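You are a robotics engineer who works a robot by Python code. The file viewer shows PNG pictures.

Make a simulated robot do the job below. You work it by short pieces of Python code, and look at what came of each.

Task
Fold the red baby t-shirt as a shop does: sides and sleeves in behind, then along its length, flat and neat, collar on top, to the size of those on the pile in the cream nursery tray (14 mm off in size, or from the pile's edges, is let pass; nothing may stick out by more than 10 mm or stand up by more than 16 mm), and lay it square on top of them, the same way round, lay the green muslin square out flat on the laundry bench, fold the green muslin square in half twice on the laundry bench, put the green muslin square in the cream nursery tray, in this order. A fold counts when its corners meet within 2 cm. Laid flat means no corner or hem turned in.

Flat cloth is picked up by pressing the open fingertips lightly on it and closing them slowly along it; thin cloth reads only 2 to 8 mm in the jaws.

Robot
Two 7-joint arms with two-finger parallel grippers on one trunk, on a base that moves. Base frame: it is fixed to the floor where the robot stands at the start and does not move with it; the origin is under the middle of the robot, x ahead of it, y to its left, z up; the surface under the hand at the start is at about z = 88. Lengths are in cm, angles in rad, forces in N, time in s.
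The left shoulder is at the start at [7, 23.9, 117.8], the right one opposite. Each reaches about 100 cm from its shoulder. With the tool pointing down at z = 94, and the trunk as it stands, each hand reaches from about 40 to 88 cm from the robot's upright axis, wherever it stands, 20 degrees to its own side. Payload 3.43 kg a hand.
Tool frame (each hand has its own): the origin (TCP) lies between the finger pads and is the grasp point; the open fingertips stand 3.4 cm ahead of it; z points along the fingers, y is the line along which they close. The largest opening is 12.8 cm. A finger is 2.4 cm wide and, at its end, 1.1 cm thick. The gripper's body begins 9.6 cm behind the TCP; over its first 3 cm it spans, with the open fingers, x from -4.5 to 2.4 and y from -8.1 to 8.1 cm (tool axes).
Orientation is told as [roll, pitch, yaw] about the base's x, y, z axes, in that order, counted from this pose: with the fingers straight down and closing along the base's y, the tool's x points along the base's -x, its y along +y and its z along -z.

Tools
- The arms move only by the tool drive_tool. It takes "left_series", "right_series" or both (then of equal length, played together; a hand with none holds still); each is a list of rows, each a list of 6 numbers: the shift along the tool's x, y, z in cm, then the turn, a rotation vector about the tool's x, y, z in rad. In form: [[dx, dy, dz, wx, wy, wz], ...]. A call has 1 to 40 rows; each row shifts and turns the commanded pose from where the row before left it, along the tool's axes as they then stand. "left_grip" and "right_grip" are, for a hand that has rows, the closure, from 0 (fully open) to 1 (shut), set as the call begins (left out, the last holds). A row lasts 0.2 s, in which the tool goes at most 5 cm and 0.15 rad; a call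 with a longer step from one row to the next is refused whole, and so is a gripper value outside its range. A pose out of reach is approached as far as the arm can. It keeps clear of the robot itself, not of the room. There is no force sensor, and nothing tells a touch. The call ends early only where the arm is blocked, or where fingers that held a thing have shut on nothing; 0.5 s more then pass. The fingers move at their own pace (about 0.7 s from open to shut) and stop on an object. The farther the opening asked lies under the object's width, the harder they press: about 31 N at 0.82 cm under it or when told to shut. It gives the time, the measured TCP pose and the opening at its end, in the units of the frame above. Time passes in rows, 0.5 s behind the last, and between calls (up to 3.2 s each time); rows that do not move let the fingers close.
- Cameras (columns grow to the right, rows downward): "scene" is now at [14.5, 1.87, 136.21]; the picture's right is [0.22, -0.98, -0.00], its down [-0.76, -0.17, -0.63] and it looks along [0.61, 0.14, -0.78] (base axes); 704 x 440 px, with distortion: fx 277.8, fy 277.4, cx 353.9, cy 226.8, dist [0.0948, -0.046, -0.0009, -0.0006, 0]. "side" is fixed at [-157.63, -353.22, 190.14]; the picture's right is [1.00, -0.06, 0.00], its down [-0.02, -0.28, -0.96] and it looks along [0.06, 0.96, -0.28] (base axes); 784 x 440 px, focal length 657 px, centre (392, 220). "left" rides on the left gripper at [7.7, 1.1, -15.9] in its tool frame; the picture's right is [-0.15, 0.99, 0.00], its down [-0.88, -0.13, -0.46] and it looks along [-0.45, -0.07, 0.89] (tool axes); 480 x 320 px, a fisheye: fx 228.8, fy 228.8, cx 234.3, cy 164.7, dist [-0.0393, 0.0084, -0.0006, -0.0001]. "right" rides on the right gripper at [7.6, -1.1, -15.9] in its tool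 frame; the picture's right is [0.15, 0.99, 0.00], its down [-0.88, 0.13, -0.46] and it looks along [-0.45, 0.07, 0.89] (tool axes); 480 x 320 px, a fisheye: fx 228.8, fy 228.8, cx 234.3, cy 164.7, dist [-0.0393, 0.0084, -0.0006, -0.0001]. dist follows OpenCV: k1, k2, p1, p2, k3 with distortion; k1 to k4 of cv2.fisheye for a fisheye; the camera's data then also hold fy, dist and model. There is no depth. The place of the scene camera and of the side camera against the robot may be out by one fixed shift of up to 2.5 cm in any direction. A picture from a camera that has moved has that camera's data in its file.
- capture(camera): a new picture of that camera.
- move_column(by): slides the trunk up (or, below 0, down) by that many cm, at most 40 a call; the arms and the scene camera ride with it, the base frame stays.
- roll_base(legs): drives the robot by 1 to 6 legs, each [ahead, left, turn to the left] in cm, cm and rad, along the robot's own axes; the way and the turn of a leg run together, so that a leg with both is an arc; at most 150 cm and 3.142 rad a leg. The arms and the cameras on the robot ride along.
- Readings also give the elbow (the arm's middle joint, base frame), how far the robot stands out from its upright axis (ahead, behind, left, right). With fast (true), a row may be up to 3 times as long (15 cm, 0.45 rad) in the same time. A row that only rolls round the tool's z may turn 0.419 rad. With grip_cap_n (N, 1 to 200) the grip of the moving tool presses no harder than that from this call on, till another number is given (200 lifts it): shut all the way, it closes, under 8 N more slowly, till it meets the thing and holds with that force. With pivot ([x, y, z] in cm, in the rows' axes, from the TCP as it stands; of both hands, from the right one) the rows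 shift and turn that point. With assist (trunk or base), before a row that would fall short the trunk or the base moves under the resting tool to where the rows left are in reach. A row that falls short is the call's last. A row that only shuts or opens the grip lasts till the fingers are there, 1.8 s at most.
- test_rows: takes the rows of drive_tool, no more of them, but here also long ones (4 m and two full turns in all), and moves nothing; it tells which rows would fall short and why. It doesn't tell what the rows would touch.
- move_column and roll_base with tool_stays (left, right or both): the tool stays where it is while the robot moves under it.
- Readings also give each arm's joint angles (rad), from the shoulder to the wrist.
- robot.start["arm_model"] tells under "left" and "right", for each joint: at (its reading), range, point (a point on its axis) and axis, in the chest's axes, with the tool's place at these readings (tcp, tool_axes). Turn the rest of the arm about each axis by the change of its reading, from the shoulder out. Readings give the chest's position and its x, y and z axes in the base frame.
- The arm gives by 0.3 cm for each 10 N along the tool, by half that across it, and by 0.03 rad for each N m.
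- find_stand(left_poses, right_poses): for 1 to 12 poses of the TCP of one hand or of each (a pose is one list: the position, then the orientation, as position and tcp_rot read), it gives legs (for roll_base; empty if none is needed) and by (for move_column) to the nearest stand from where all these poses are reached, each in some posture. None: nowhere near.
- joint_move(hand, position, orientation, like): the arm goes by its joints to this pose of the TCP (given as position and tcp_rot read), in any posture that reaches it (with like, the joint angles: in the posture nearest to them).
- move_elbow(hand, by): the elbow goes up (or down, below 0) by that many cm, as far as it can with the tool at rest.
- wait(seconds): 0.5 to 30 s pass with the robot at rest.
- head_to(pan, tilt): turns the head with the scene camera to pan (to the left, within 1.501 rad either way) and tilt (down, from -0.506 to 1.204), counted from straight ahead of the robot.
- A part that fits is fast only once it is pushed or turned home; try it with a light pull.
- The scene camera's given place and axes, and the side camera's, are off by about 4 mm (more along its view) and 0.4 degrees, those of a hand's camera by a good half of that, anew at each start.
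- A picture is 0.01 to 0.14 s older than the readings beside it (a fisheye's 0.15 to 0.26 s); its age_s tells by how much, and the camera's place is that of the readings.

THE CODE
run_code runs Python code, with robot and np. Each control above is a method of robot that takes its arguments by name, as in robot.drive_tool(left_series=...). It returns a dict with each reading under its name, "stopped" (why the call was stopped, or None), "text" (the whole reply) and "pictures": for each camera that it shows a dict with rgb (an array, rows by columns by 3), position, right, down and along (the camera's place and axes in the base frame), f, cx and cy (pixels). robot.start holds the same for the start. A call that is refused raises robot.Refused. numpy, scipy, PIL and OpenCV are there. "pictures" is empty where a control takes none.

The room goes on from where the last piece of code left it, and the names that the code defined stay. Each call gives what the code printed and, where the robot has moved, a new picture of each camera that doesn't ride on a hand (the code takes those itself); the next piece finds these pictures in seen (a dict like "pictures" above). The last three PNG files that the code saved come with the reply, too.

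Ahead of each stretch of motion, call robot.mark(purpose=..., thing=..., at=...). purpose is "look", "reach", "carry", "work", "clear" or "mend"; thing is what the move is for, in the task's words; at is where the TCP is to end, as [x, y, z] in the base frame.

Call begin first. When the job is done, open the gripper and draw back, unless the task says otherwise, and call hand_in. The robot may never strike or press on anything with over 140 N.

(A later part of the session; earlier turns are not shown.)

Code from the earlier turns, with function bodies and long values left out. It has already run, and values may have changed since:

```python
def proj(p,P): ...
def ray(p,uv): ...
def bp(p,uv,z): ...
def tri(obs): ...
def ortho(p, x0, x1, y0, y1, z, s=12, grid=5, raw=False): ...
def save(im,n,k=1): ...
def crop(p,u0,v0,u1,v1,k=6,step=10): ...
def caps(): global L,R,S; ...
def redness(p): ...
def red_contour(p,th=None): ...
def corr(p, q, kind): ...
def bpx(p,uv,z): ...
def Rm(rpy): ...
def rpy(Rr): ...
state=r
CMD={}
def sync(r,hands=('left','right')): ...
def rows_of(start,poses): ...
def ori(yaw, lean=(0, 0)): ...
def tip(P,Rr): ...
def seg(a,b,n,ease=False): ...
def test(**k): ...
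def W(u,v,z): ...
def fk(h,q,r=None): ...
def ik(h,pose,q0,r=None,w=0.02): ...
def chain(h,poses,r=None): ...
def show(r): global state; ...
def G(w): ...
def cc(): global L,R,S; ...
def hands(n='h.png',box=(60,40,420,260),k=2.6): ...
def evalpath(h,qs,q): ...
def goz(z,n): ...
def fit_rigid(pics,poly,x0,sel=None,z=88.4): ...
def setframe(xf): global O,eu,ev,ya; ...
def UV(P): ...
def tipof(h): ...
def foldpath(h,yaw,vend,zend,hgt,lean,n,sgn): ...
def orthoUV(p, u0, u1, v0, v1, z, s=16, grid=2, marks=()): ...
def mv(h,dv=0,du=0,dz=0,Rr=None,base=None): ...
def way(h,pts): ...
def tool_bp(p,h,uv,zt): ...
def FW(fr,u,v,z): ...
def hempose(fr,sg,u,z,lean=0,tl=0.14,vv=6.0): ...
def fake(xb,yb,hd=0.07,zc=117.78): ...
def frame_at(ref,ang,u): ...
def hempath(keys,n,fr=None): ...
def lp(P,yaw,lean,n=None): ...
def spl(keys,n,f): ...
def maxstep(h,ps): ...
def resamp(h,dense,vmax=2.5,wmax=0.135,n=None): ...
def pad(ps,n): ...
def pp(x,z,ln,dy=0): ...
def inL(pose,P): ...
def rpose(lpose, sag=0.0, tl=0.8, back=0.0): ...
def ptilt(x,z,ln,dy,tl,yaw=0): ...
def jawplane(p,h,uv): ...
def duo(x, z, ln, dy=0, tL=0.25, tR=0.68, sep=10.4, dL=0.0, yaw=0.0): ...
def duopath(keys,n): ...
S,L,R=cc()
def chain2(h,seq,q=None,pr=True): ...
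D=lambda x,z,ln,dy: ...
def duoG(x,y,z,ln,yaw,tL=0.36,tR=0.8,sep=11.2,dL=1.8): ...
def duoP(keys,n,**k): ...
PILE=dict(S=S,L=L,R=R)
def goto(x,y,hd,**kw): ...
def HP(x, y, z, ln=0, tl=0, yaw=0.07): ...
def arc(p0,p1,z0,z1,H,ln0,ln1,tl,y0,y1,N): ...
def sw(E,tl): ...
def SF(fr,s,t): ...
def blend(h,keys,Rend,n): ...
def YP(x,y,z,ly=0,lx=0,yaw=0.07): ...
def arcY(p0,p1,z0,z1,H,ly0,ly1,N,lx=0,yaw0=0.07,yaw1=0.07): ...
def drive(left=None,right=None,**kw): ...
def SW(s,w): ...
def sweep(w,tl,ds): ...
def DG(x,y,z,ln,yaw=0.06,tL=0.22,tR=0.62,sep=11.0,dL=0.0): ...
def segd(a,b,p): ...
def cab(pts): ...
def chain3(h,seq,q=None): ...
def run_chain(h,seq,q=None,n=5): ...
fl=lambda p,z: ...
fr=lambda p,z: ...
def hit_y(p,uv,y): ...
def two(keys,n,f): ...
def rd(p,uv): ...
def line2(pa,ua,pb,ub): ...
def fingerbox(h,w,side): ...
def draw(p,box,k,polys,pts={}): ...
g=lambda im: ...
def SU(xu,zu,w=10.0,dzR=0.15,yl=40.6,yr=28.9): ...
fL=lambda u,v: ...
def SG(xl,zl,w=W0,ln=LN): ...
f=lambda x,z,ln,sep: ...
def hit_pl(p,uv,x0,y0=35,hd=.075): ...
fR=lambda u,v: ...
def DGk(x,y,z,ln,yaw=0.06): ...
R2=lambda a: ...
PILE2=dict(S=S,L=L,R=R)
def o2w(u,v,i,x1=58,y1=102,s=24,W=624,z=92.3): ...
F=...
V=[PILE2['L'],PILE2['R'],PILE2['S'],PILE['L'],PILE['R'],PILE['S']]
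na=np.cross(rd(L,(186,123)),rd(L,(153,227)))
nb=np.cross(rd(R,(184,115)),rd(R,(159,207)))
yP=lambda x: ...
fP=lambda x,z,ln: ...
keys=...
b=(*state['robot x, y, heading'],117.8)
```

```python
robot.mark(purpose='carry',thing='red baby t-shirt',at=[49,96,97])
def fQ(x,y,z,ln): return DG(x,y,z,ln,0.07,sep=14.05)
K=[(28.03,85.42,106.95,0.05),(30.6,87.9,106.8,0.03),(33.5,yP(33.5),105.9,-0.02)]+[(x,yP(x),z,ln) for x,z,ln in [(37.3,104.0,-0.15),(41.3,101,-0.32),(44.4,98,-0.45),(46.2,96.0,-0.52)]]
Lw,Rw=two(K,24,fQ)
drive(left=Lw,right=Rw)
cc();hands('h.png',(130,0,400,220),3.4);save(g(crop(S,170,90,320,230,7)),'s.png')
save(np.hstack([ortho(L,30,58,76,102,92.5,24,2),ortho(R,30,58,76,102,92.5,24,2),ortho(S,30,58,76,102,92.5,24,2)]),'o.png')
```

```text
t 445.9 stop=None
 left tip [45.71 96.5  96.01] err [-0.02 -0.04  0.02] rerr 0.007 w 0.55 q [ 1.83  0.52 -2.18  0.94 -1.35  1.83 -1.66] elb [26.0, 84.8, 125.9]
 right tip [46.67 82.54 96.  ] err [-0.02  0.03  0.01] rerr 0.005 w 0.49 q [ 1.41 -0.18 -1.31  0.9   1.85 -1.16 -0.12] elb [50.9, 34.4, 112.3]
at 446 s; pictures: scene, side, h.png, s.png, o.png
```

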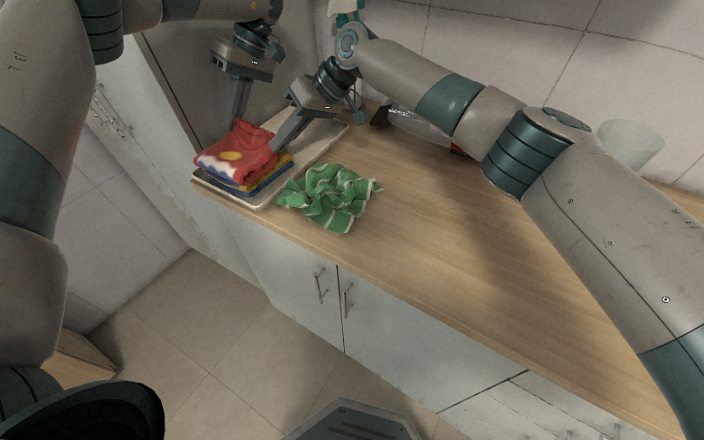

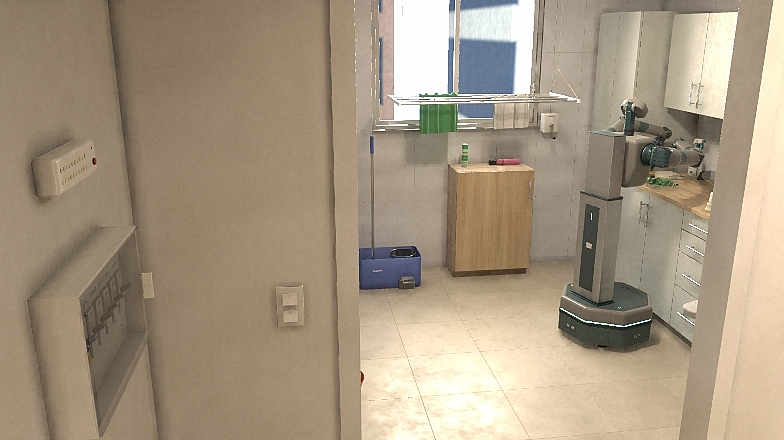

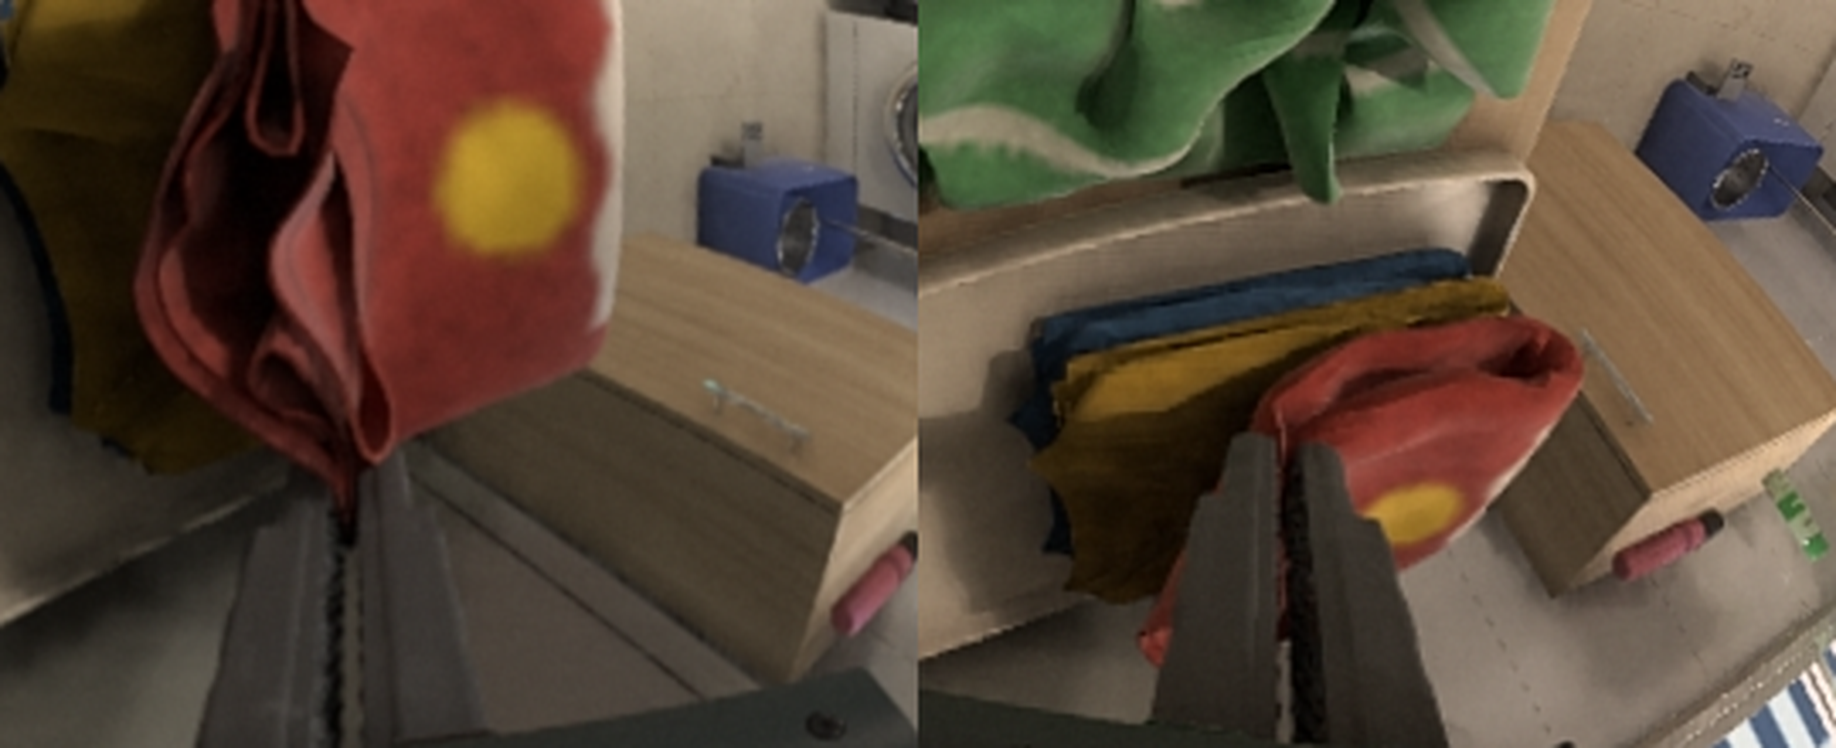

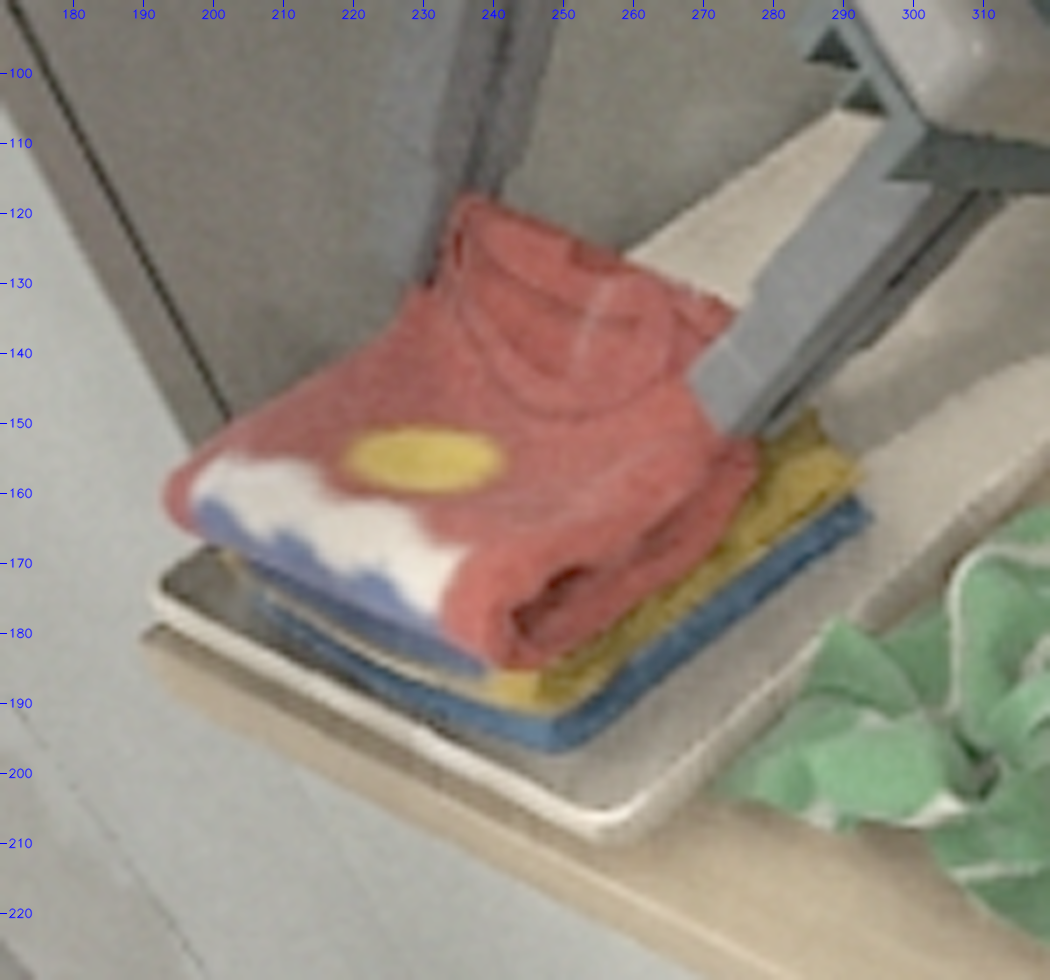

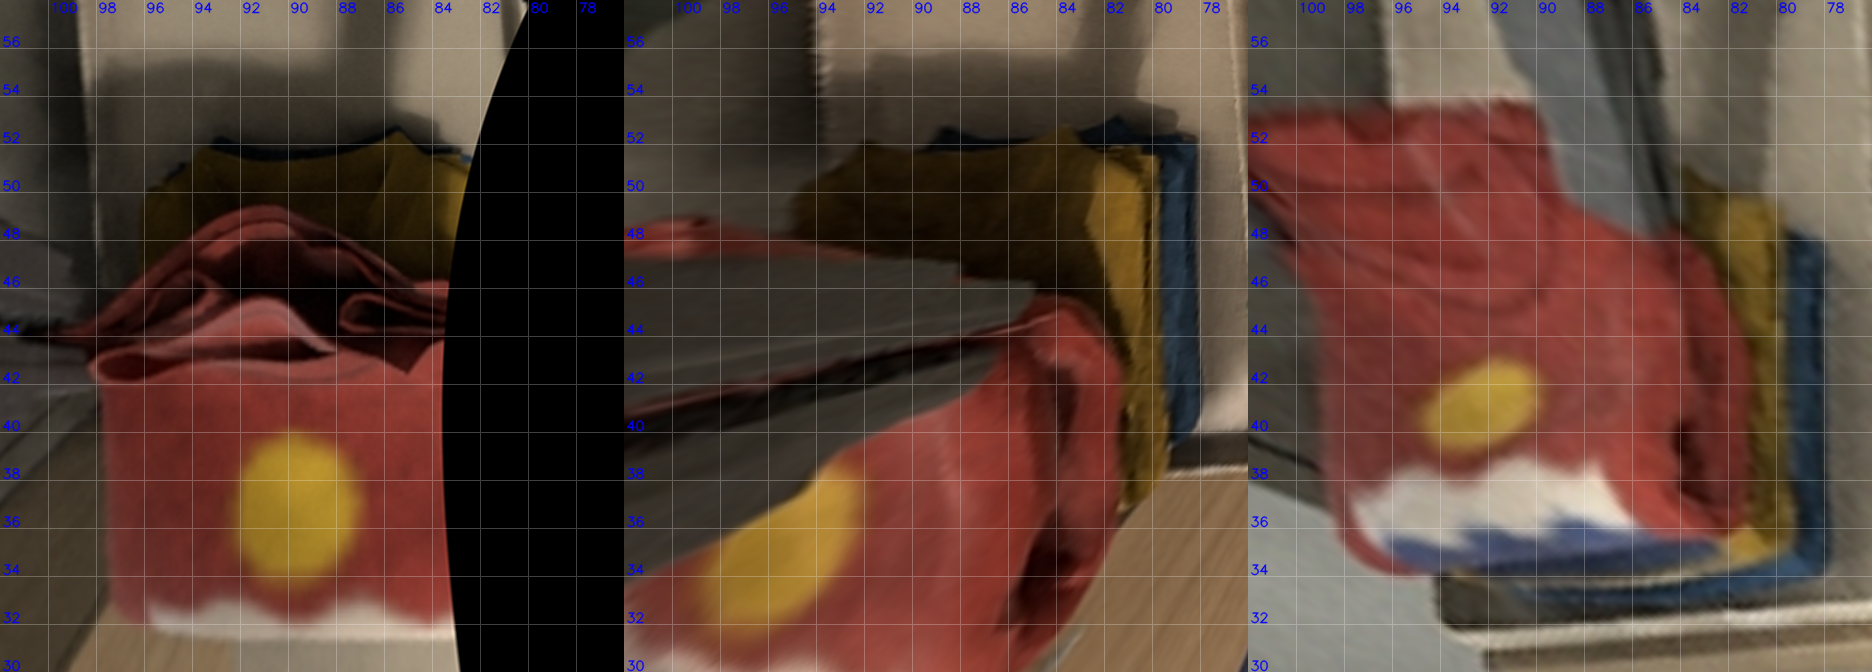

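```python
fL=lambda u,v:(130+u/3.4-.5,v/3.4-.5);fR=lambda u,v:(130+(u-918)/3.4-.5,v/3.4-.5);fS=lambda u,v:(170+u/7-.5,90+v/7-.5)
print('sun',tri([(L,fL(512,180)),(R,fR(1412,513)),(S,fS(424,460))]))
print('loop end',tri([(R,fR(1540,345)),(S,fS(520,632))]))
print('white L',tri([(L,fL(600,330)),(S,fS(195,485))]))
for uv in [(1582,360),(1560,325),(1510,316),(1440,325),(1370,335),(1290,375),(1575,385),(1450,382),(1350,420)]:
    print(uv,[np.round(hit_y(R,fR(*uv),y),1) for y in (81.3,82)])
for uv in [(163,495),(500,665),(545,668),(620,630)]:
    print(uv,[np.round(bp(S,fS(*uv),z),1) for z in (92,92.8,93.5)])
```

```text
sun (array([39.31, 88.96, 95.11]), [array([-0.7, -0.5]), array([ 0.1, -0.1]), array([-0.4, -0.2])])
loop end (array([36.25, 81.42, 93.99]), [array([0. , 0.2]), array([0. , 0.1])])
white L (array([34.67, 94.72, 94.37]), [array([-1.2, -1.2]), array([-0.9, -0.6])])
(1582, 360) [array([35. , 81.3, 95. ]), array([34.1, 82. , 94.5])]
(1560, 325) [array([34.8, 81.3, 93.3]), array([33.9, 82. , 92.8])]
(1510, 316) [array([36.7, 81.3, 92.6]), array([35.9, 82. , 92.1])]
(1440, 325) [array([39.7, 81.3, 92.6]), array([39., 82., 92.])]
(1370, 335) [array([42.3, 81.3, 92.5]), array([41.8, 82. , 91.9])]
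(1290, 375) [array([45.5, 81.3, 93.4]), array([45.1, 82. , 92.8])]
(1575, 385) [array([36.2, 81.3, 95.9]), array([35.3, 82. , 95.4])]
(1450, 382) [array([40.8, 81.3, 94.8]), array([40.2, 82. , 94.3])]
(1350, 420) [array([44.6, 81.3, 95.3]), array([44.1, 82. , 94.8])]
(163, 495) [array([[35. , 98.1, 92. ]]), array([[34.6, 97. , 92.8]]), array([[34.2, 96. , 93.5]])]
(500, 665) [array([[36. , 82.9, 92. ]]), array([[35.6, 82.1, 92.8]]), array([[35.2, 81.3, 93.5]])]
(545, 668) [array([[36.7, 81.7, 92. ]]), array([[36.3, 80.9, 92.8]]), array([[35.9, 80.1, 93.5]])]
(620, 630) [array([[39.3, 81.2, 92. ]]), array([[38.8, 80.4, 92.8]]), array([[38.4, 79.6, 93.5]])]
at 446 s; pictures: none, as the robot has not moved
```

```python
Lw,Rw=two([(46.2,96.0,-.52),(47.5,95.1,-.58),(48.4,94.1,-.64)],7,fP)
t=test(left=Lw+[fP(50.6,94.2,-.6)[0]],right=Rw+[fP(50.6,94.2,-.6)[1]])
if 'every row' in t['text']: drive(left=Lw,right=Rw)
cc();hands('h.png',(130,0,400,220),3.4);save(g(crop(S,170,90,320,230,7)),'s.png')
```

```text
left hand would fall short: row 8 (row 8: the arm is stretched; short by 0.9 cm and 0.017 rad; no clear posture reaches the last pose from here; it does with the base 10.0 cm ahead and 0.0 to the left; it does with the tool turned by [-0.035, -0.506, -0.087] rad about the base axes; with assist the robot looks for a place from which the rows are in reach)
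at 446 s; pictures: scene, side, h.png, s.png
```

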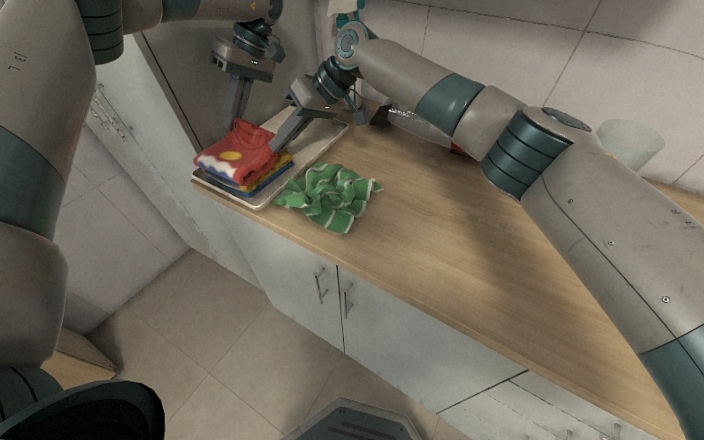

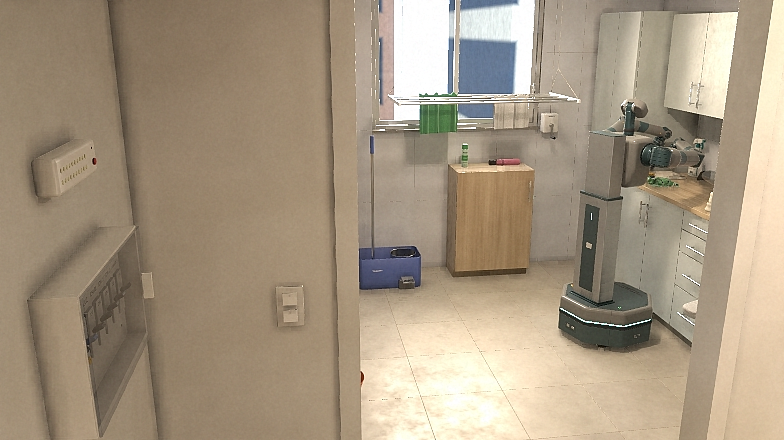

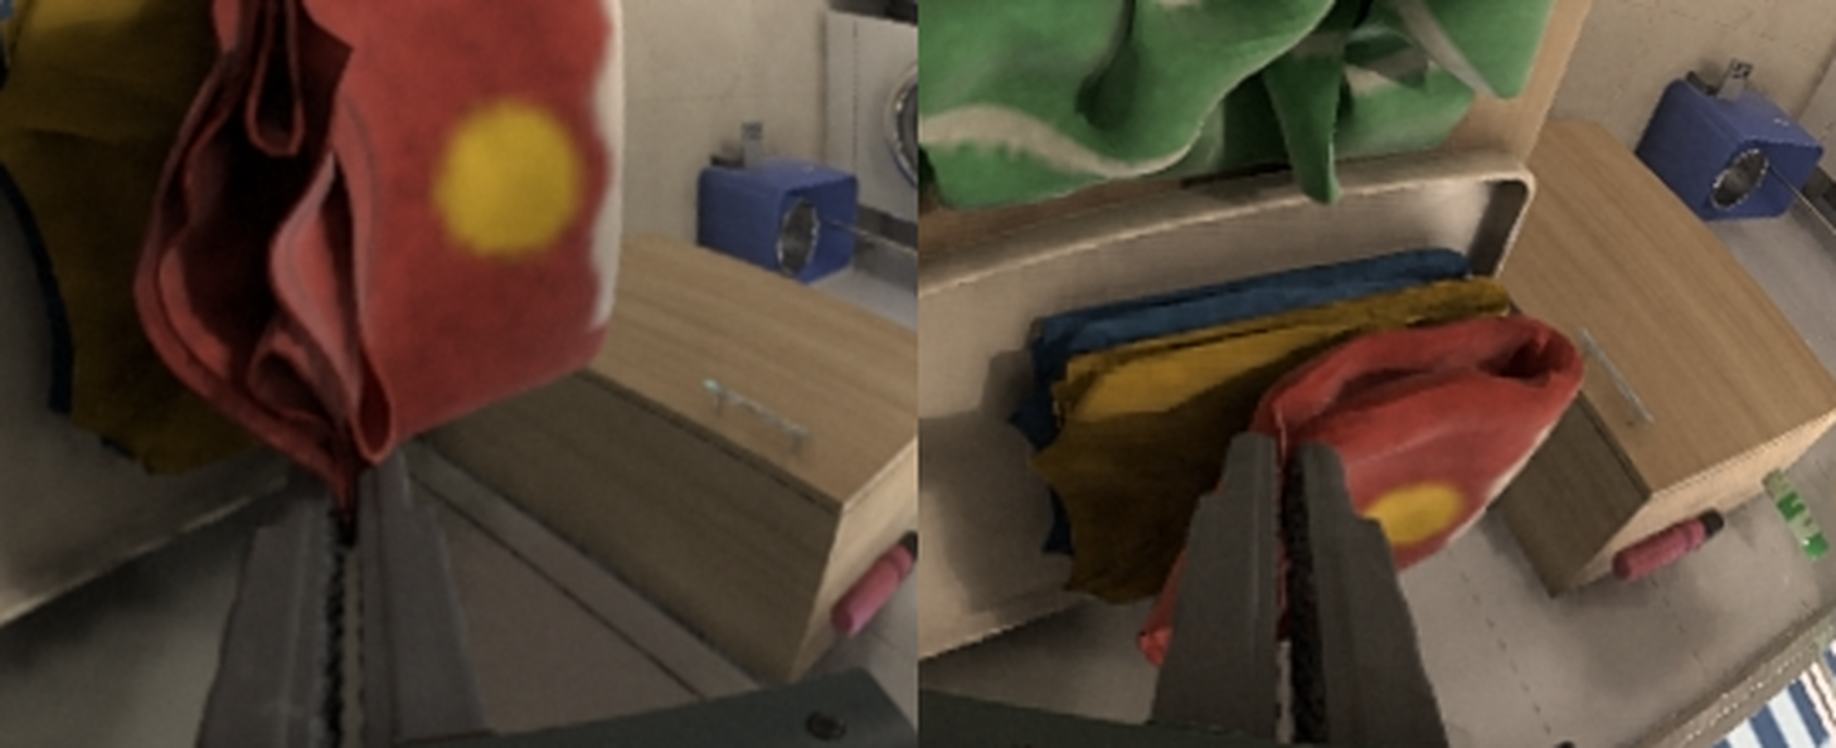

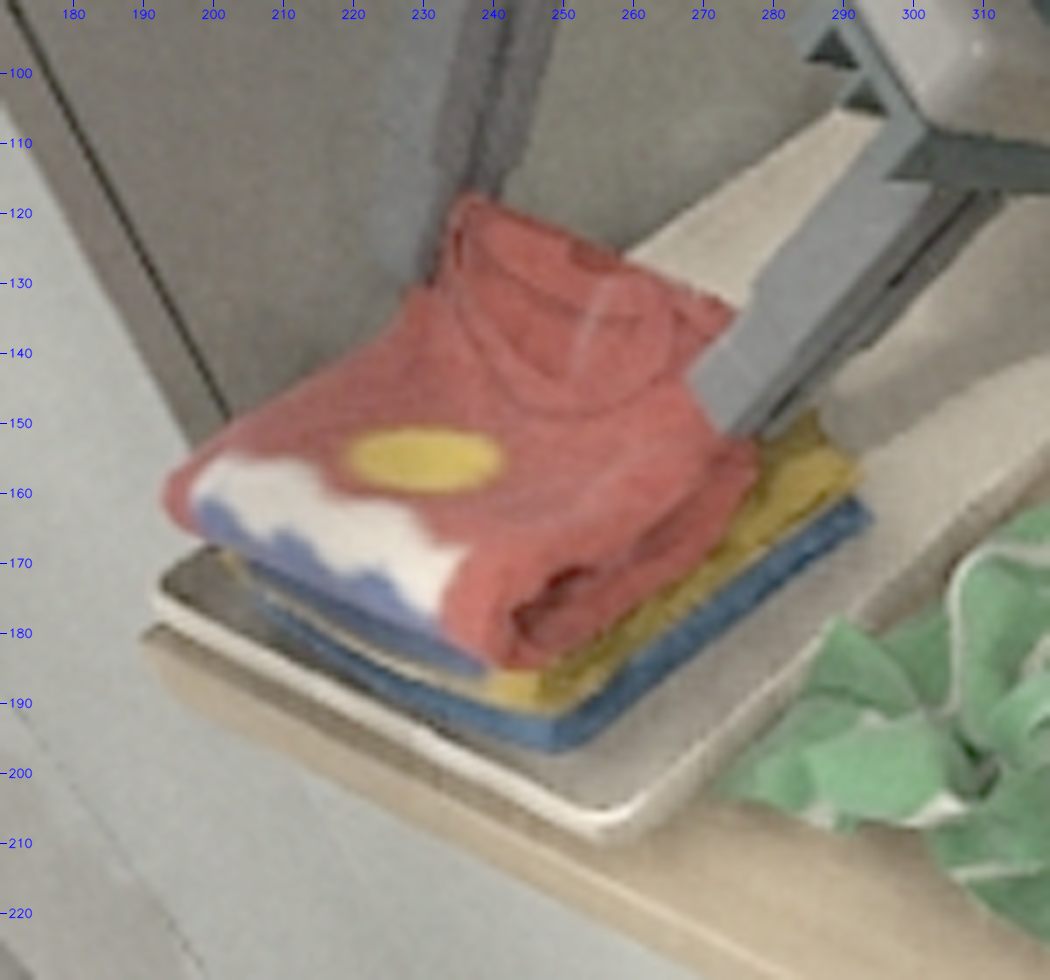

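```python
Lw,Rw=two([(46.2,96.0,-.52),(47.5,95.1,-.57),(48.4,94.1,-.6)],7,fP)
t=test(left=Lw+[fP(50.8,94.2,-.5)[0]],right=Rw+[fP(50.8,94.2,-.5)[1]])
if 'every row' in t['text']: drive(left=Lw,right=Rw)
cc();hands('h.png',(130,0,400,220),3.4);save(g(crop(S,170,90,320,230,7)),'s.png')
```

```text
every row is in reach
t 447.9 stop=None
 left tip [47.95 96.74 94.2 ] err [0.05 0.03 0.09] rerr 0.005 w 0.57 q [ 1.71  0.37 -2.2   0.61 -1.36  1.9  -1.84] elb [31.2, 80.4, 121.7]
 right tip [48.89 82.77 94.13] err [-0.02  0.08  0.04] rerr 0.007 w 0.49 q [ 1.38 -0.24 -1.26  0.69  1.91 -1.23 -0.27] elb [49.3, 36.2, 111.4]
at 448 s; pictures: scene, side, h.png, s.png
```

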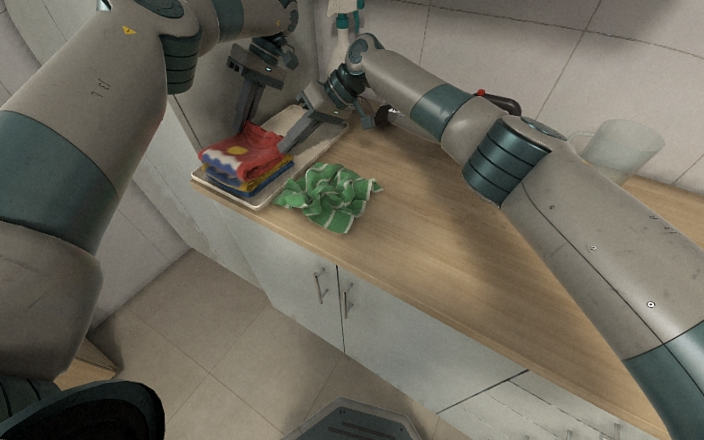

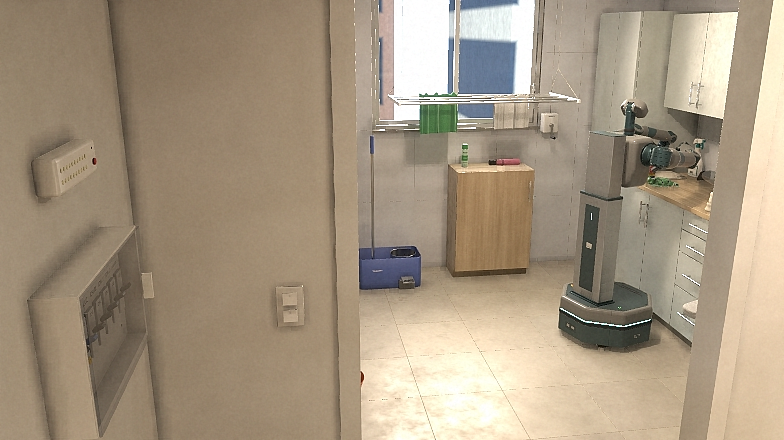

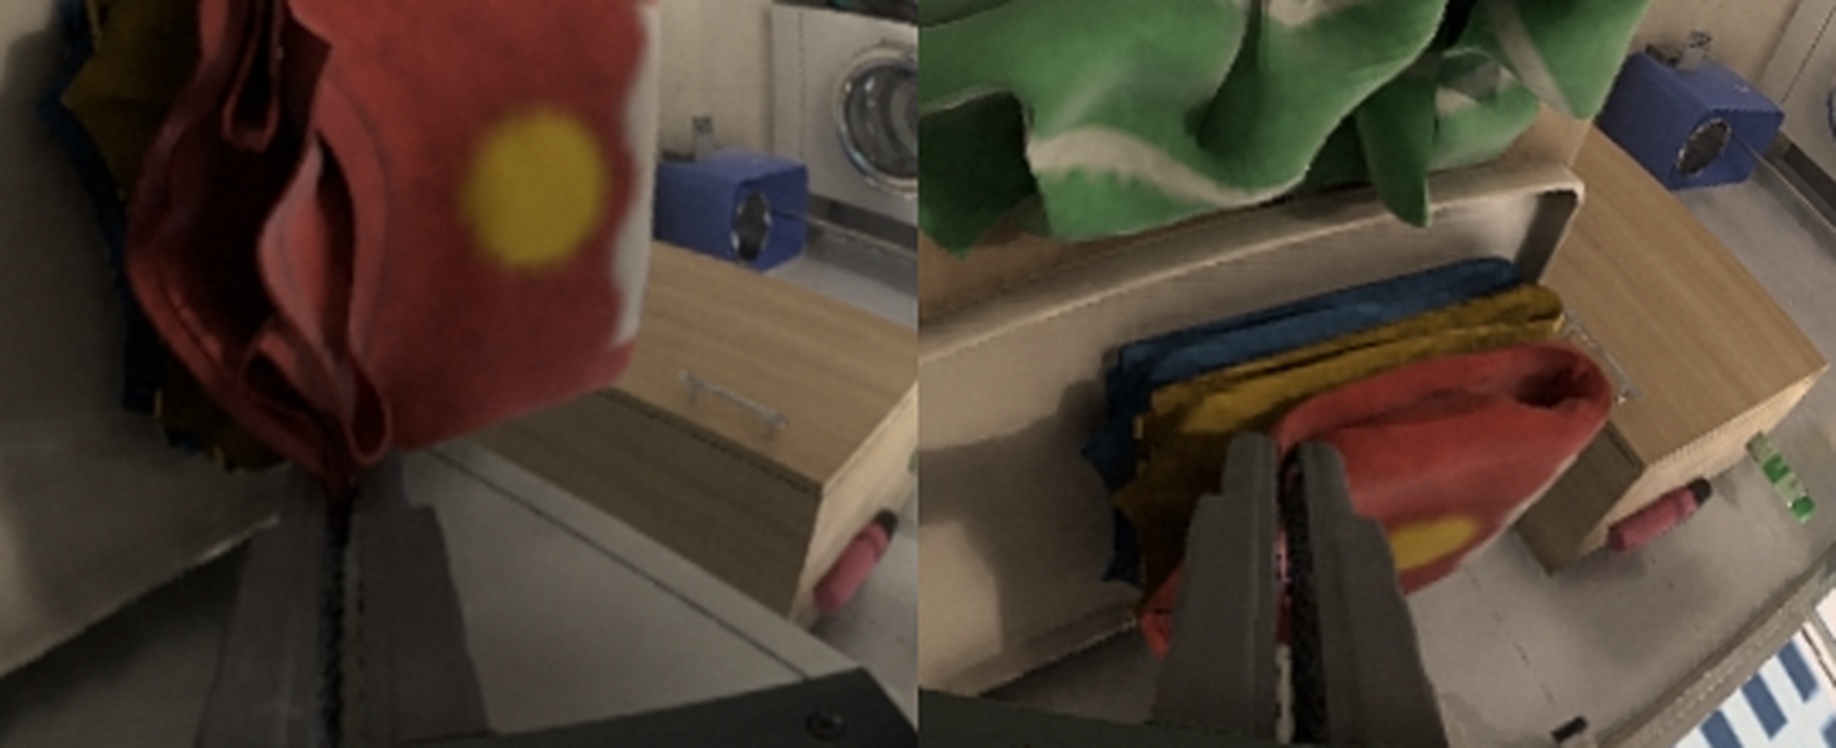

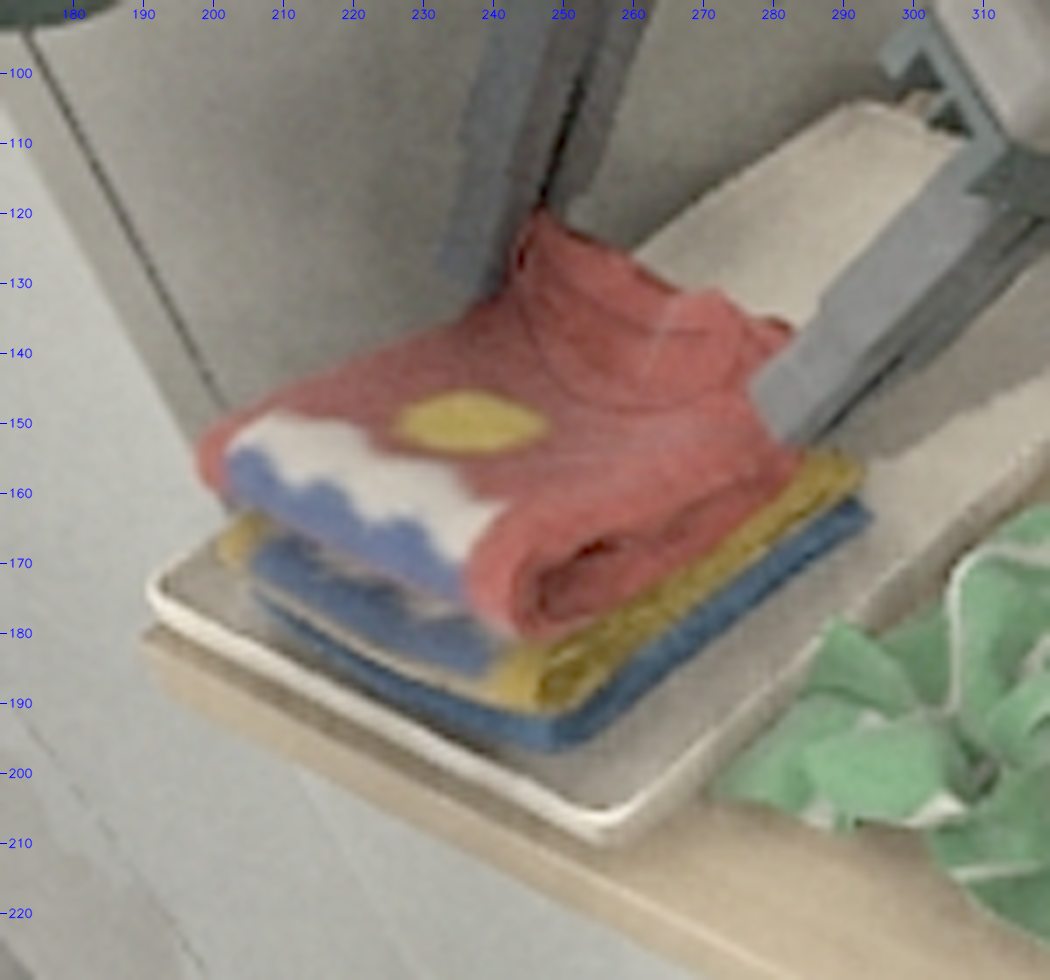

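```python
print('sun',tri([(L,fL(538,187)),(R,fR(1428,541)),(S,fS(472,423))]))
print('loop end',tri([(R,fR(1572,375)),(S,fS(540,600))]))
for uv in [(1610,390),(1590,355),(1550,341),(1480,352),(1380,372),(1300,400),(1600,415),(1480,402),(1380,435)]:
    print(uv,[np.round(hit_y(R,fR(*uv),y),1) for y in (81.5,82.2)])
print('yellow',[np.round(hit_y(R,fR(*uv),81.5),1) for uv in [(1560,300),(1530,286),(1565,325),(1400,355)]])
for uv in [(198,455),(468,570),(520,638),(225,545),(500,700)]:
    print(uv,[np.round(bp(S,fS(*uv),z),1) for z in (91,92.8,93.5,94.2)])
```

```text
sun (array([41.61, 89.28, 95.01]), [array([ 0.3, -0.1]), array([-0.2, -0.2]), array([-0.1, -0.1])])
loop end (array([37.6 , 82.  , 94.13]), [array([-0.1, -0.5]), array([-0.2, -0.3])])
(1610, 390) [array([37.2, 81.5, 95.4]), array([36.2, 82.2, 95.1])]
(1590, 355) [array([36.7, 81.5, 93.9]), array([35.8, 82.2, 93.5])]
(1550, 341) [array([38. , 81.5, 93. ]), array([37.1, 82.2, 92.5])]
(1480, 352) [array([41.1, 81.5, 92.7]), array([40.4, 82.2, 92.2])]
(1380, 372) [array([44.9, 81.5, 92.4]), array([44.3, 82.2, 91.9])]
(1300, 400) [array([47.7, 81.5, 92.5]), array([47.3, 82.2, 92. ])]
(1600, 415) [array([38.5, 81.5, 96.1]), array([37.6, 82.2, 95.8])]
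(1480, 402) [array([42.5, 81.5, 94.4]), array([41.8, 82.2, 94. ])]
(1380, 435) [array([46.2, 81.5, 94.3]), array([45.7, 82.2, 94. ])]
yellow [array([35.9, 81.5, 91.4]), array([36.7, 81.5, 90.5]), array([36.7, 81.5, 92.5]), array([43.9, 81.5, 92. ])]
(198, 455) [array([[ 37.6, 100.5,  91. ]]), array([[36.6, 97.9, 92.8]]), array([[36.2, 96.9, 93.5]]), array([[35.8, 95.8, 94.2]])]
(468, 570) [array([[39. , 88.4, 91. ]]), array([[38. , 86.3, 92.8]]), array([[37.6, 85.5, 93.5]]), array([[37.2, 84.6, 94.2]])]
(520, 638) [array([[37.8, 84.5, 91. ]]), array([[36.8, 82.5, 92.8]]), array([[36.4, 81.8, 93.5]]), array([[36. , 81. , 94.2]])]
(225, 545) [array([[35.1, 95.8, 91. ]]), array([[34.2, 93.3, 92.8]]), array([[33.8, 92.4, 93.5]]), array([[33.5, 91.4, 94.2]])]
(500, 700) [array([[35.5, 82.8, 91. ]]), array([[34.6, 80.9, 92.8]]), array([[34.2, 80.1, 93.5]]), array([[33.8, 79.4, 94.2]])]
at 448 s; pictures: none, as the robot has not moved
```

```python
robot.mark(purpose='clear',thing='red baby t-shirt',at=[52,95,104])
ks=[(fP(48.4,94.1,-.6),2),(fP(50.7,94.3,-.5),6),(fP(51.3,96.5,-.42),3),(fP(50.5,101,-.25),4)]
Lw=way('left',[(k[0],n) for k,n in ks]);Rw=way('right',[(k[1],n) for k,n in ks])
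t=test(left=Lw,right=Rw)
if 'every row' in t['text']: drive(left=Lw,right=Rw,lw=3.8,rw=3.8,grip_cap_n=200)
cc();hands('h.png',(130,0,400,220),3.4);save(g(crop(S,170,90,320,230,7)),'s.png')
save(np.hstack([ortho(L,30,58,76,102,93.3,24,2),ortho(R,30,58,76,102,93.3,24,2),ortho(S,30,58,76,102,93.3,24,2)]),'o.png')
```

```text
every row is in reach
t 451.9 stop=None
 left tip [ 50.01  96.88 100.99] err [-0.01  0.01 -0.  ] rerr 0.004 w 3.76 q [ 1.94  0.58 -2.14  1.04 -1.35  1.68 -1.59] elb [23.0, 85.9, 130.0]
 right tip [ 50.97  82.88 100.97] err [-0.02  0.03 -0.03] rerr 0.004 w 3.79 q [ 1.56 -0.17 -1.38  0.96  1.75 -1.12 -0.1 ] elb [51.7, 34.0, 118.1]
at 452 s; pictures: scene, side, h.png, s.png, o.png
```

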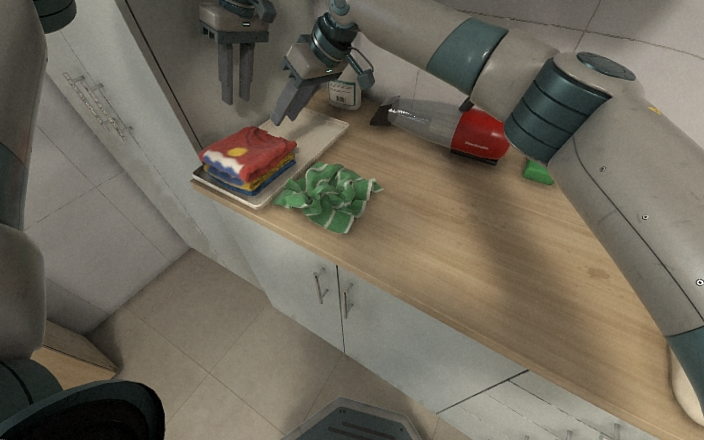

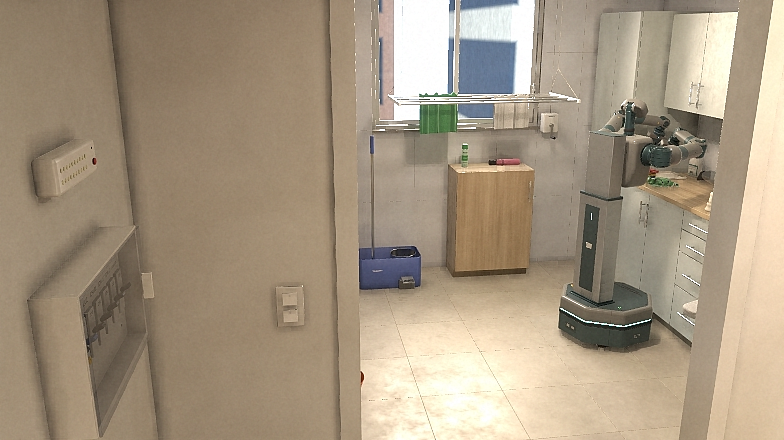

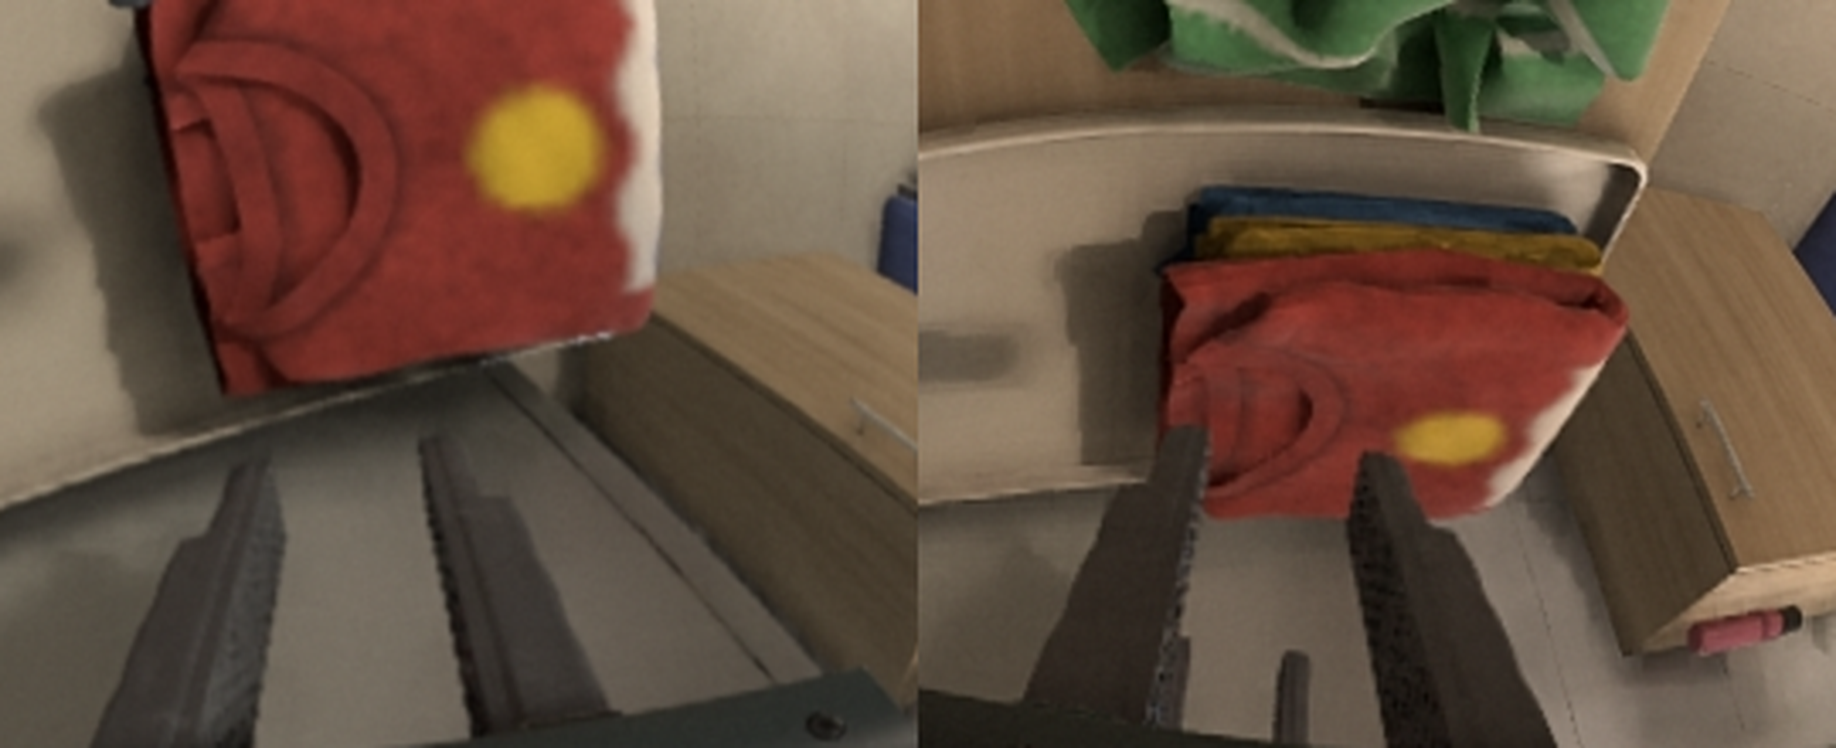

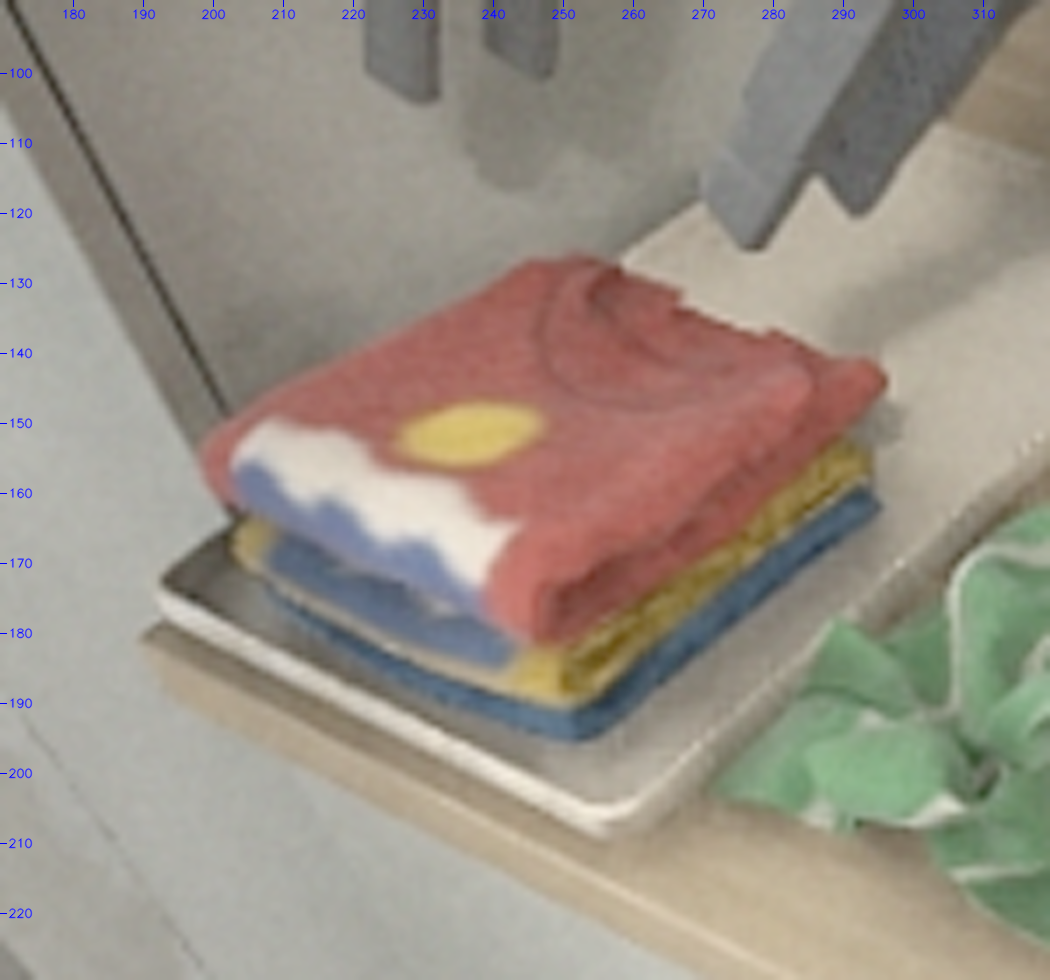

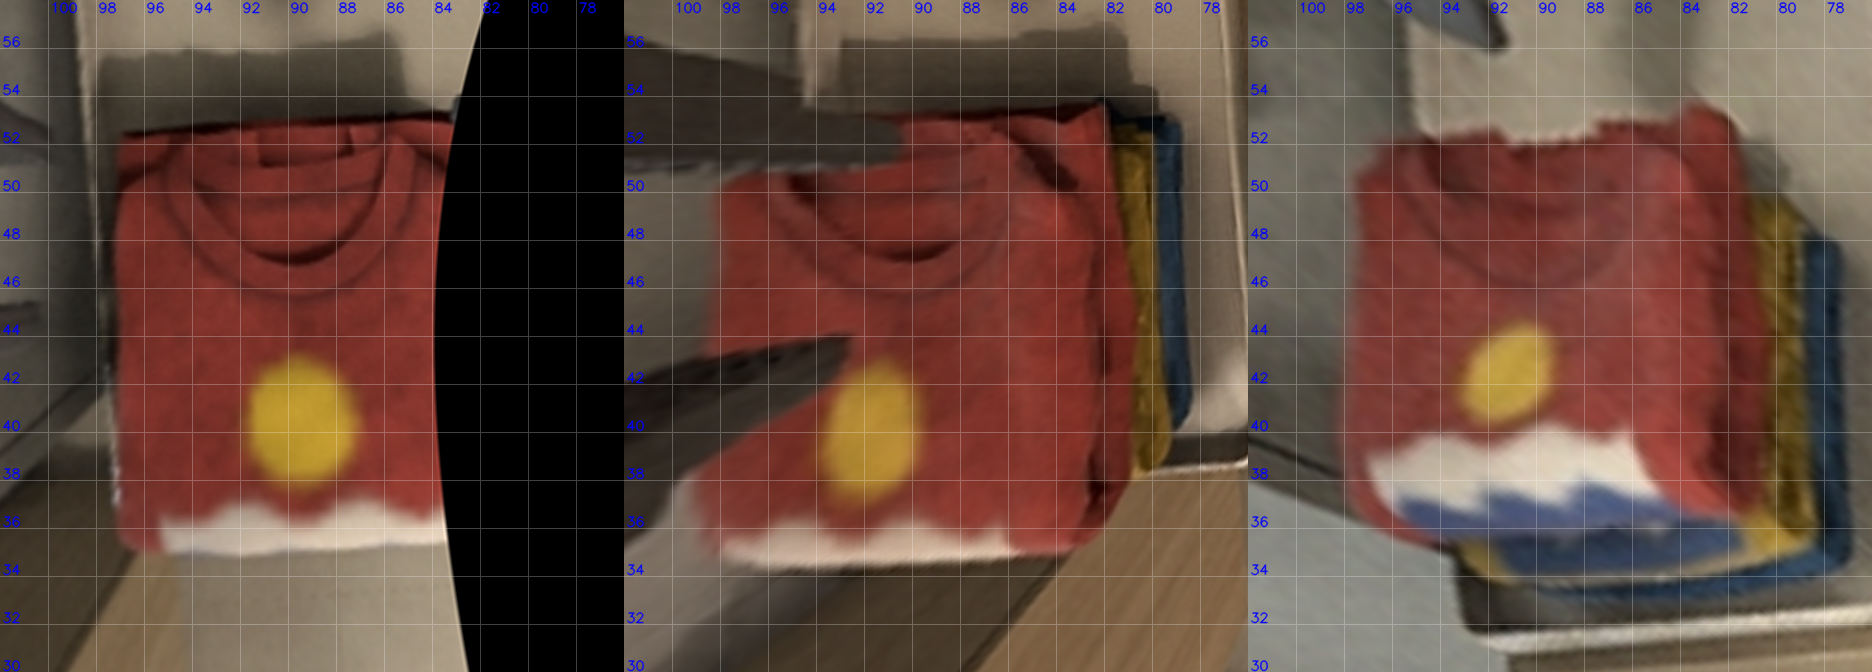

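```python
ON1=dict(S=S,L=L,R=R);print({k:np.round(ON1[k]['position'],1) for k in 'LRS'})
a=ortho(PILE2['S'],28,60,72,100,90,20,2);b_=ortho(S,28,60,72,100,90,20,2)
save(g(np.hstack([a,b_])),'o.png',1.4)
save(g(crop(R,185,40,350,165,9)),'r.png');save(g(crop(L,155,0,335,125,8)),'l.png')
```

```text
{'L': array([ 53.8,  85.3, 117.9]), 'R': array([ 56.3,  65.8, 111.6]), 'S': array([ 13. ,  36. , 135.4])}
at 452 s; pictures: o.png, r.png, l.png
```

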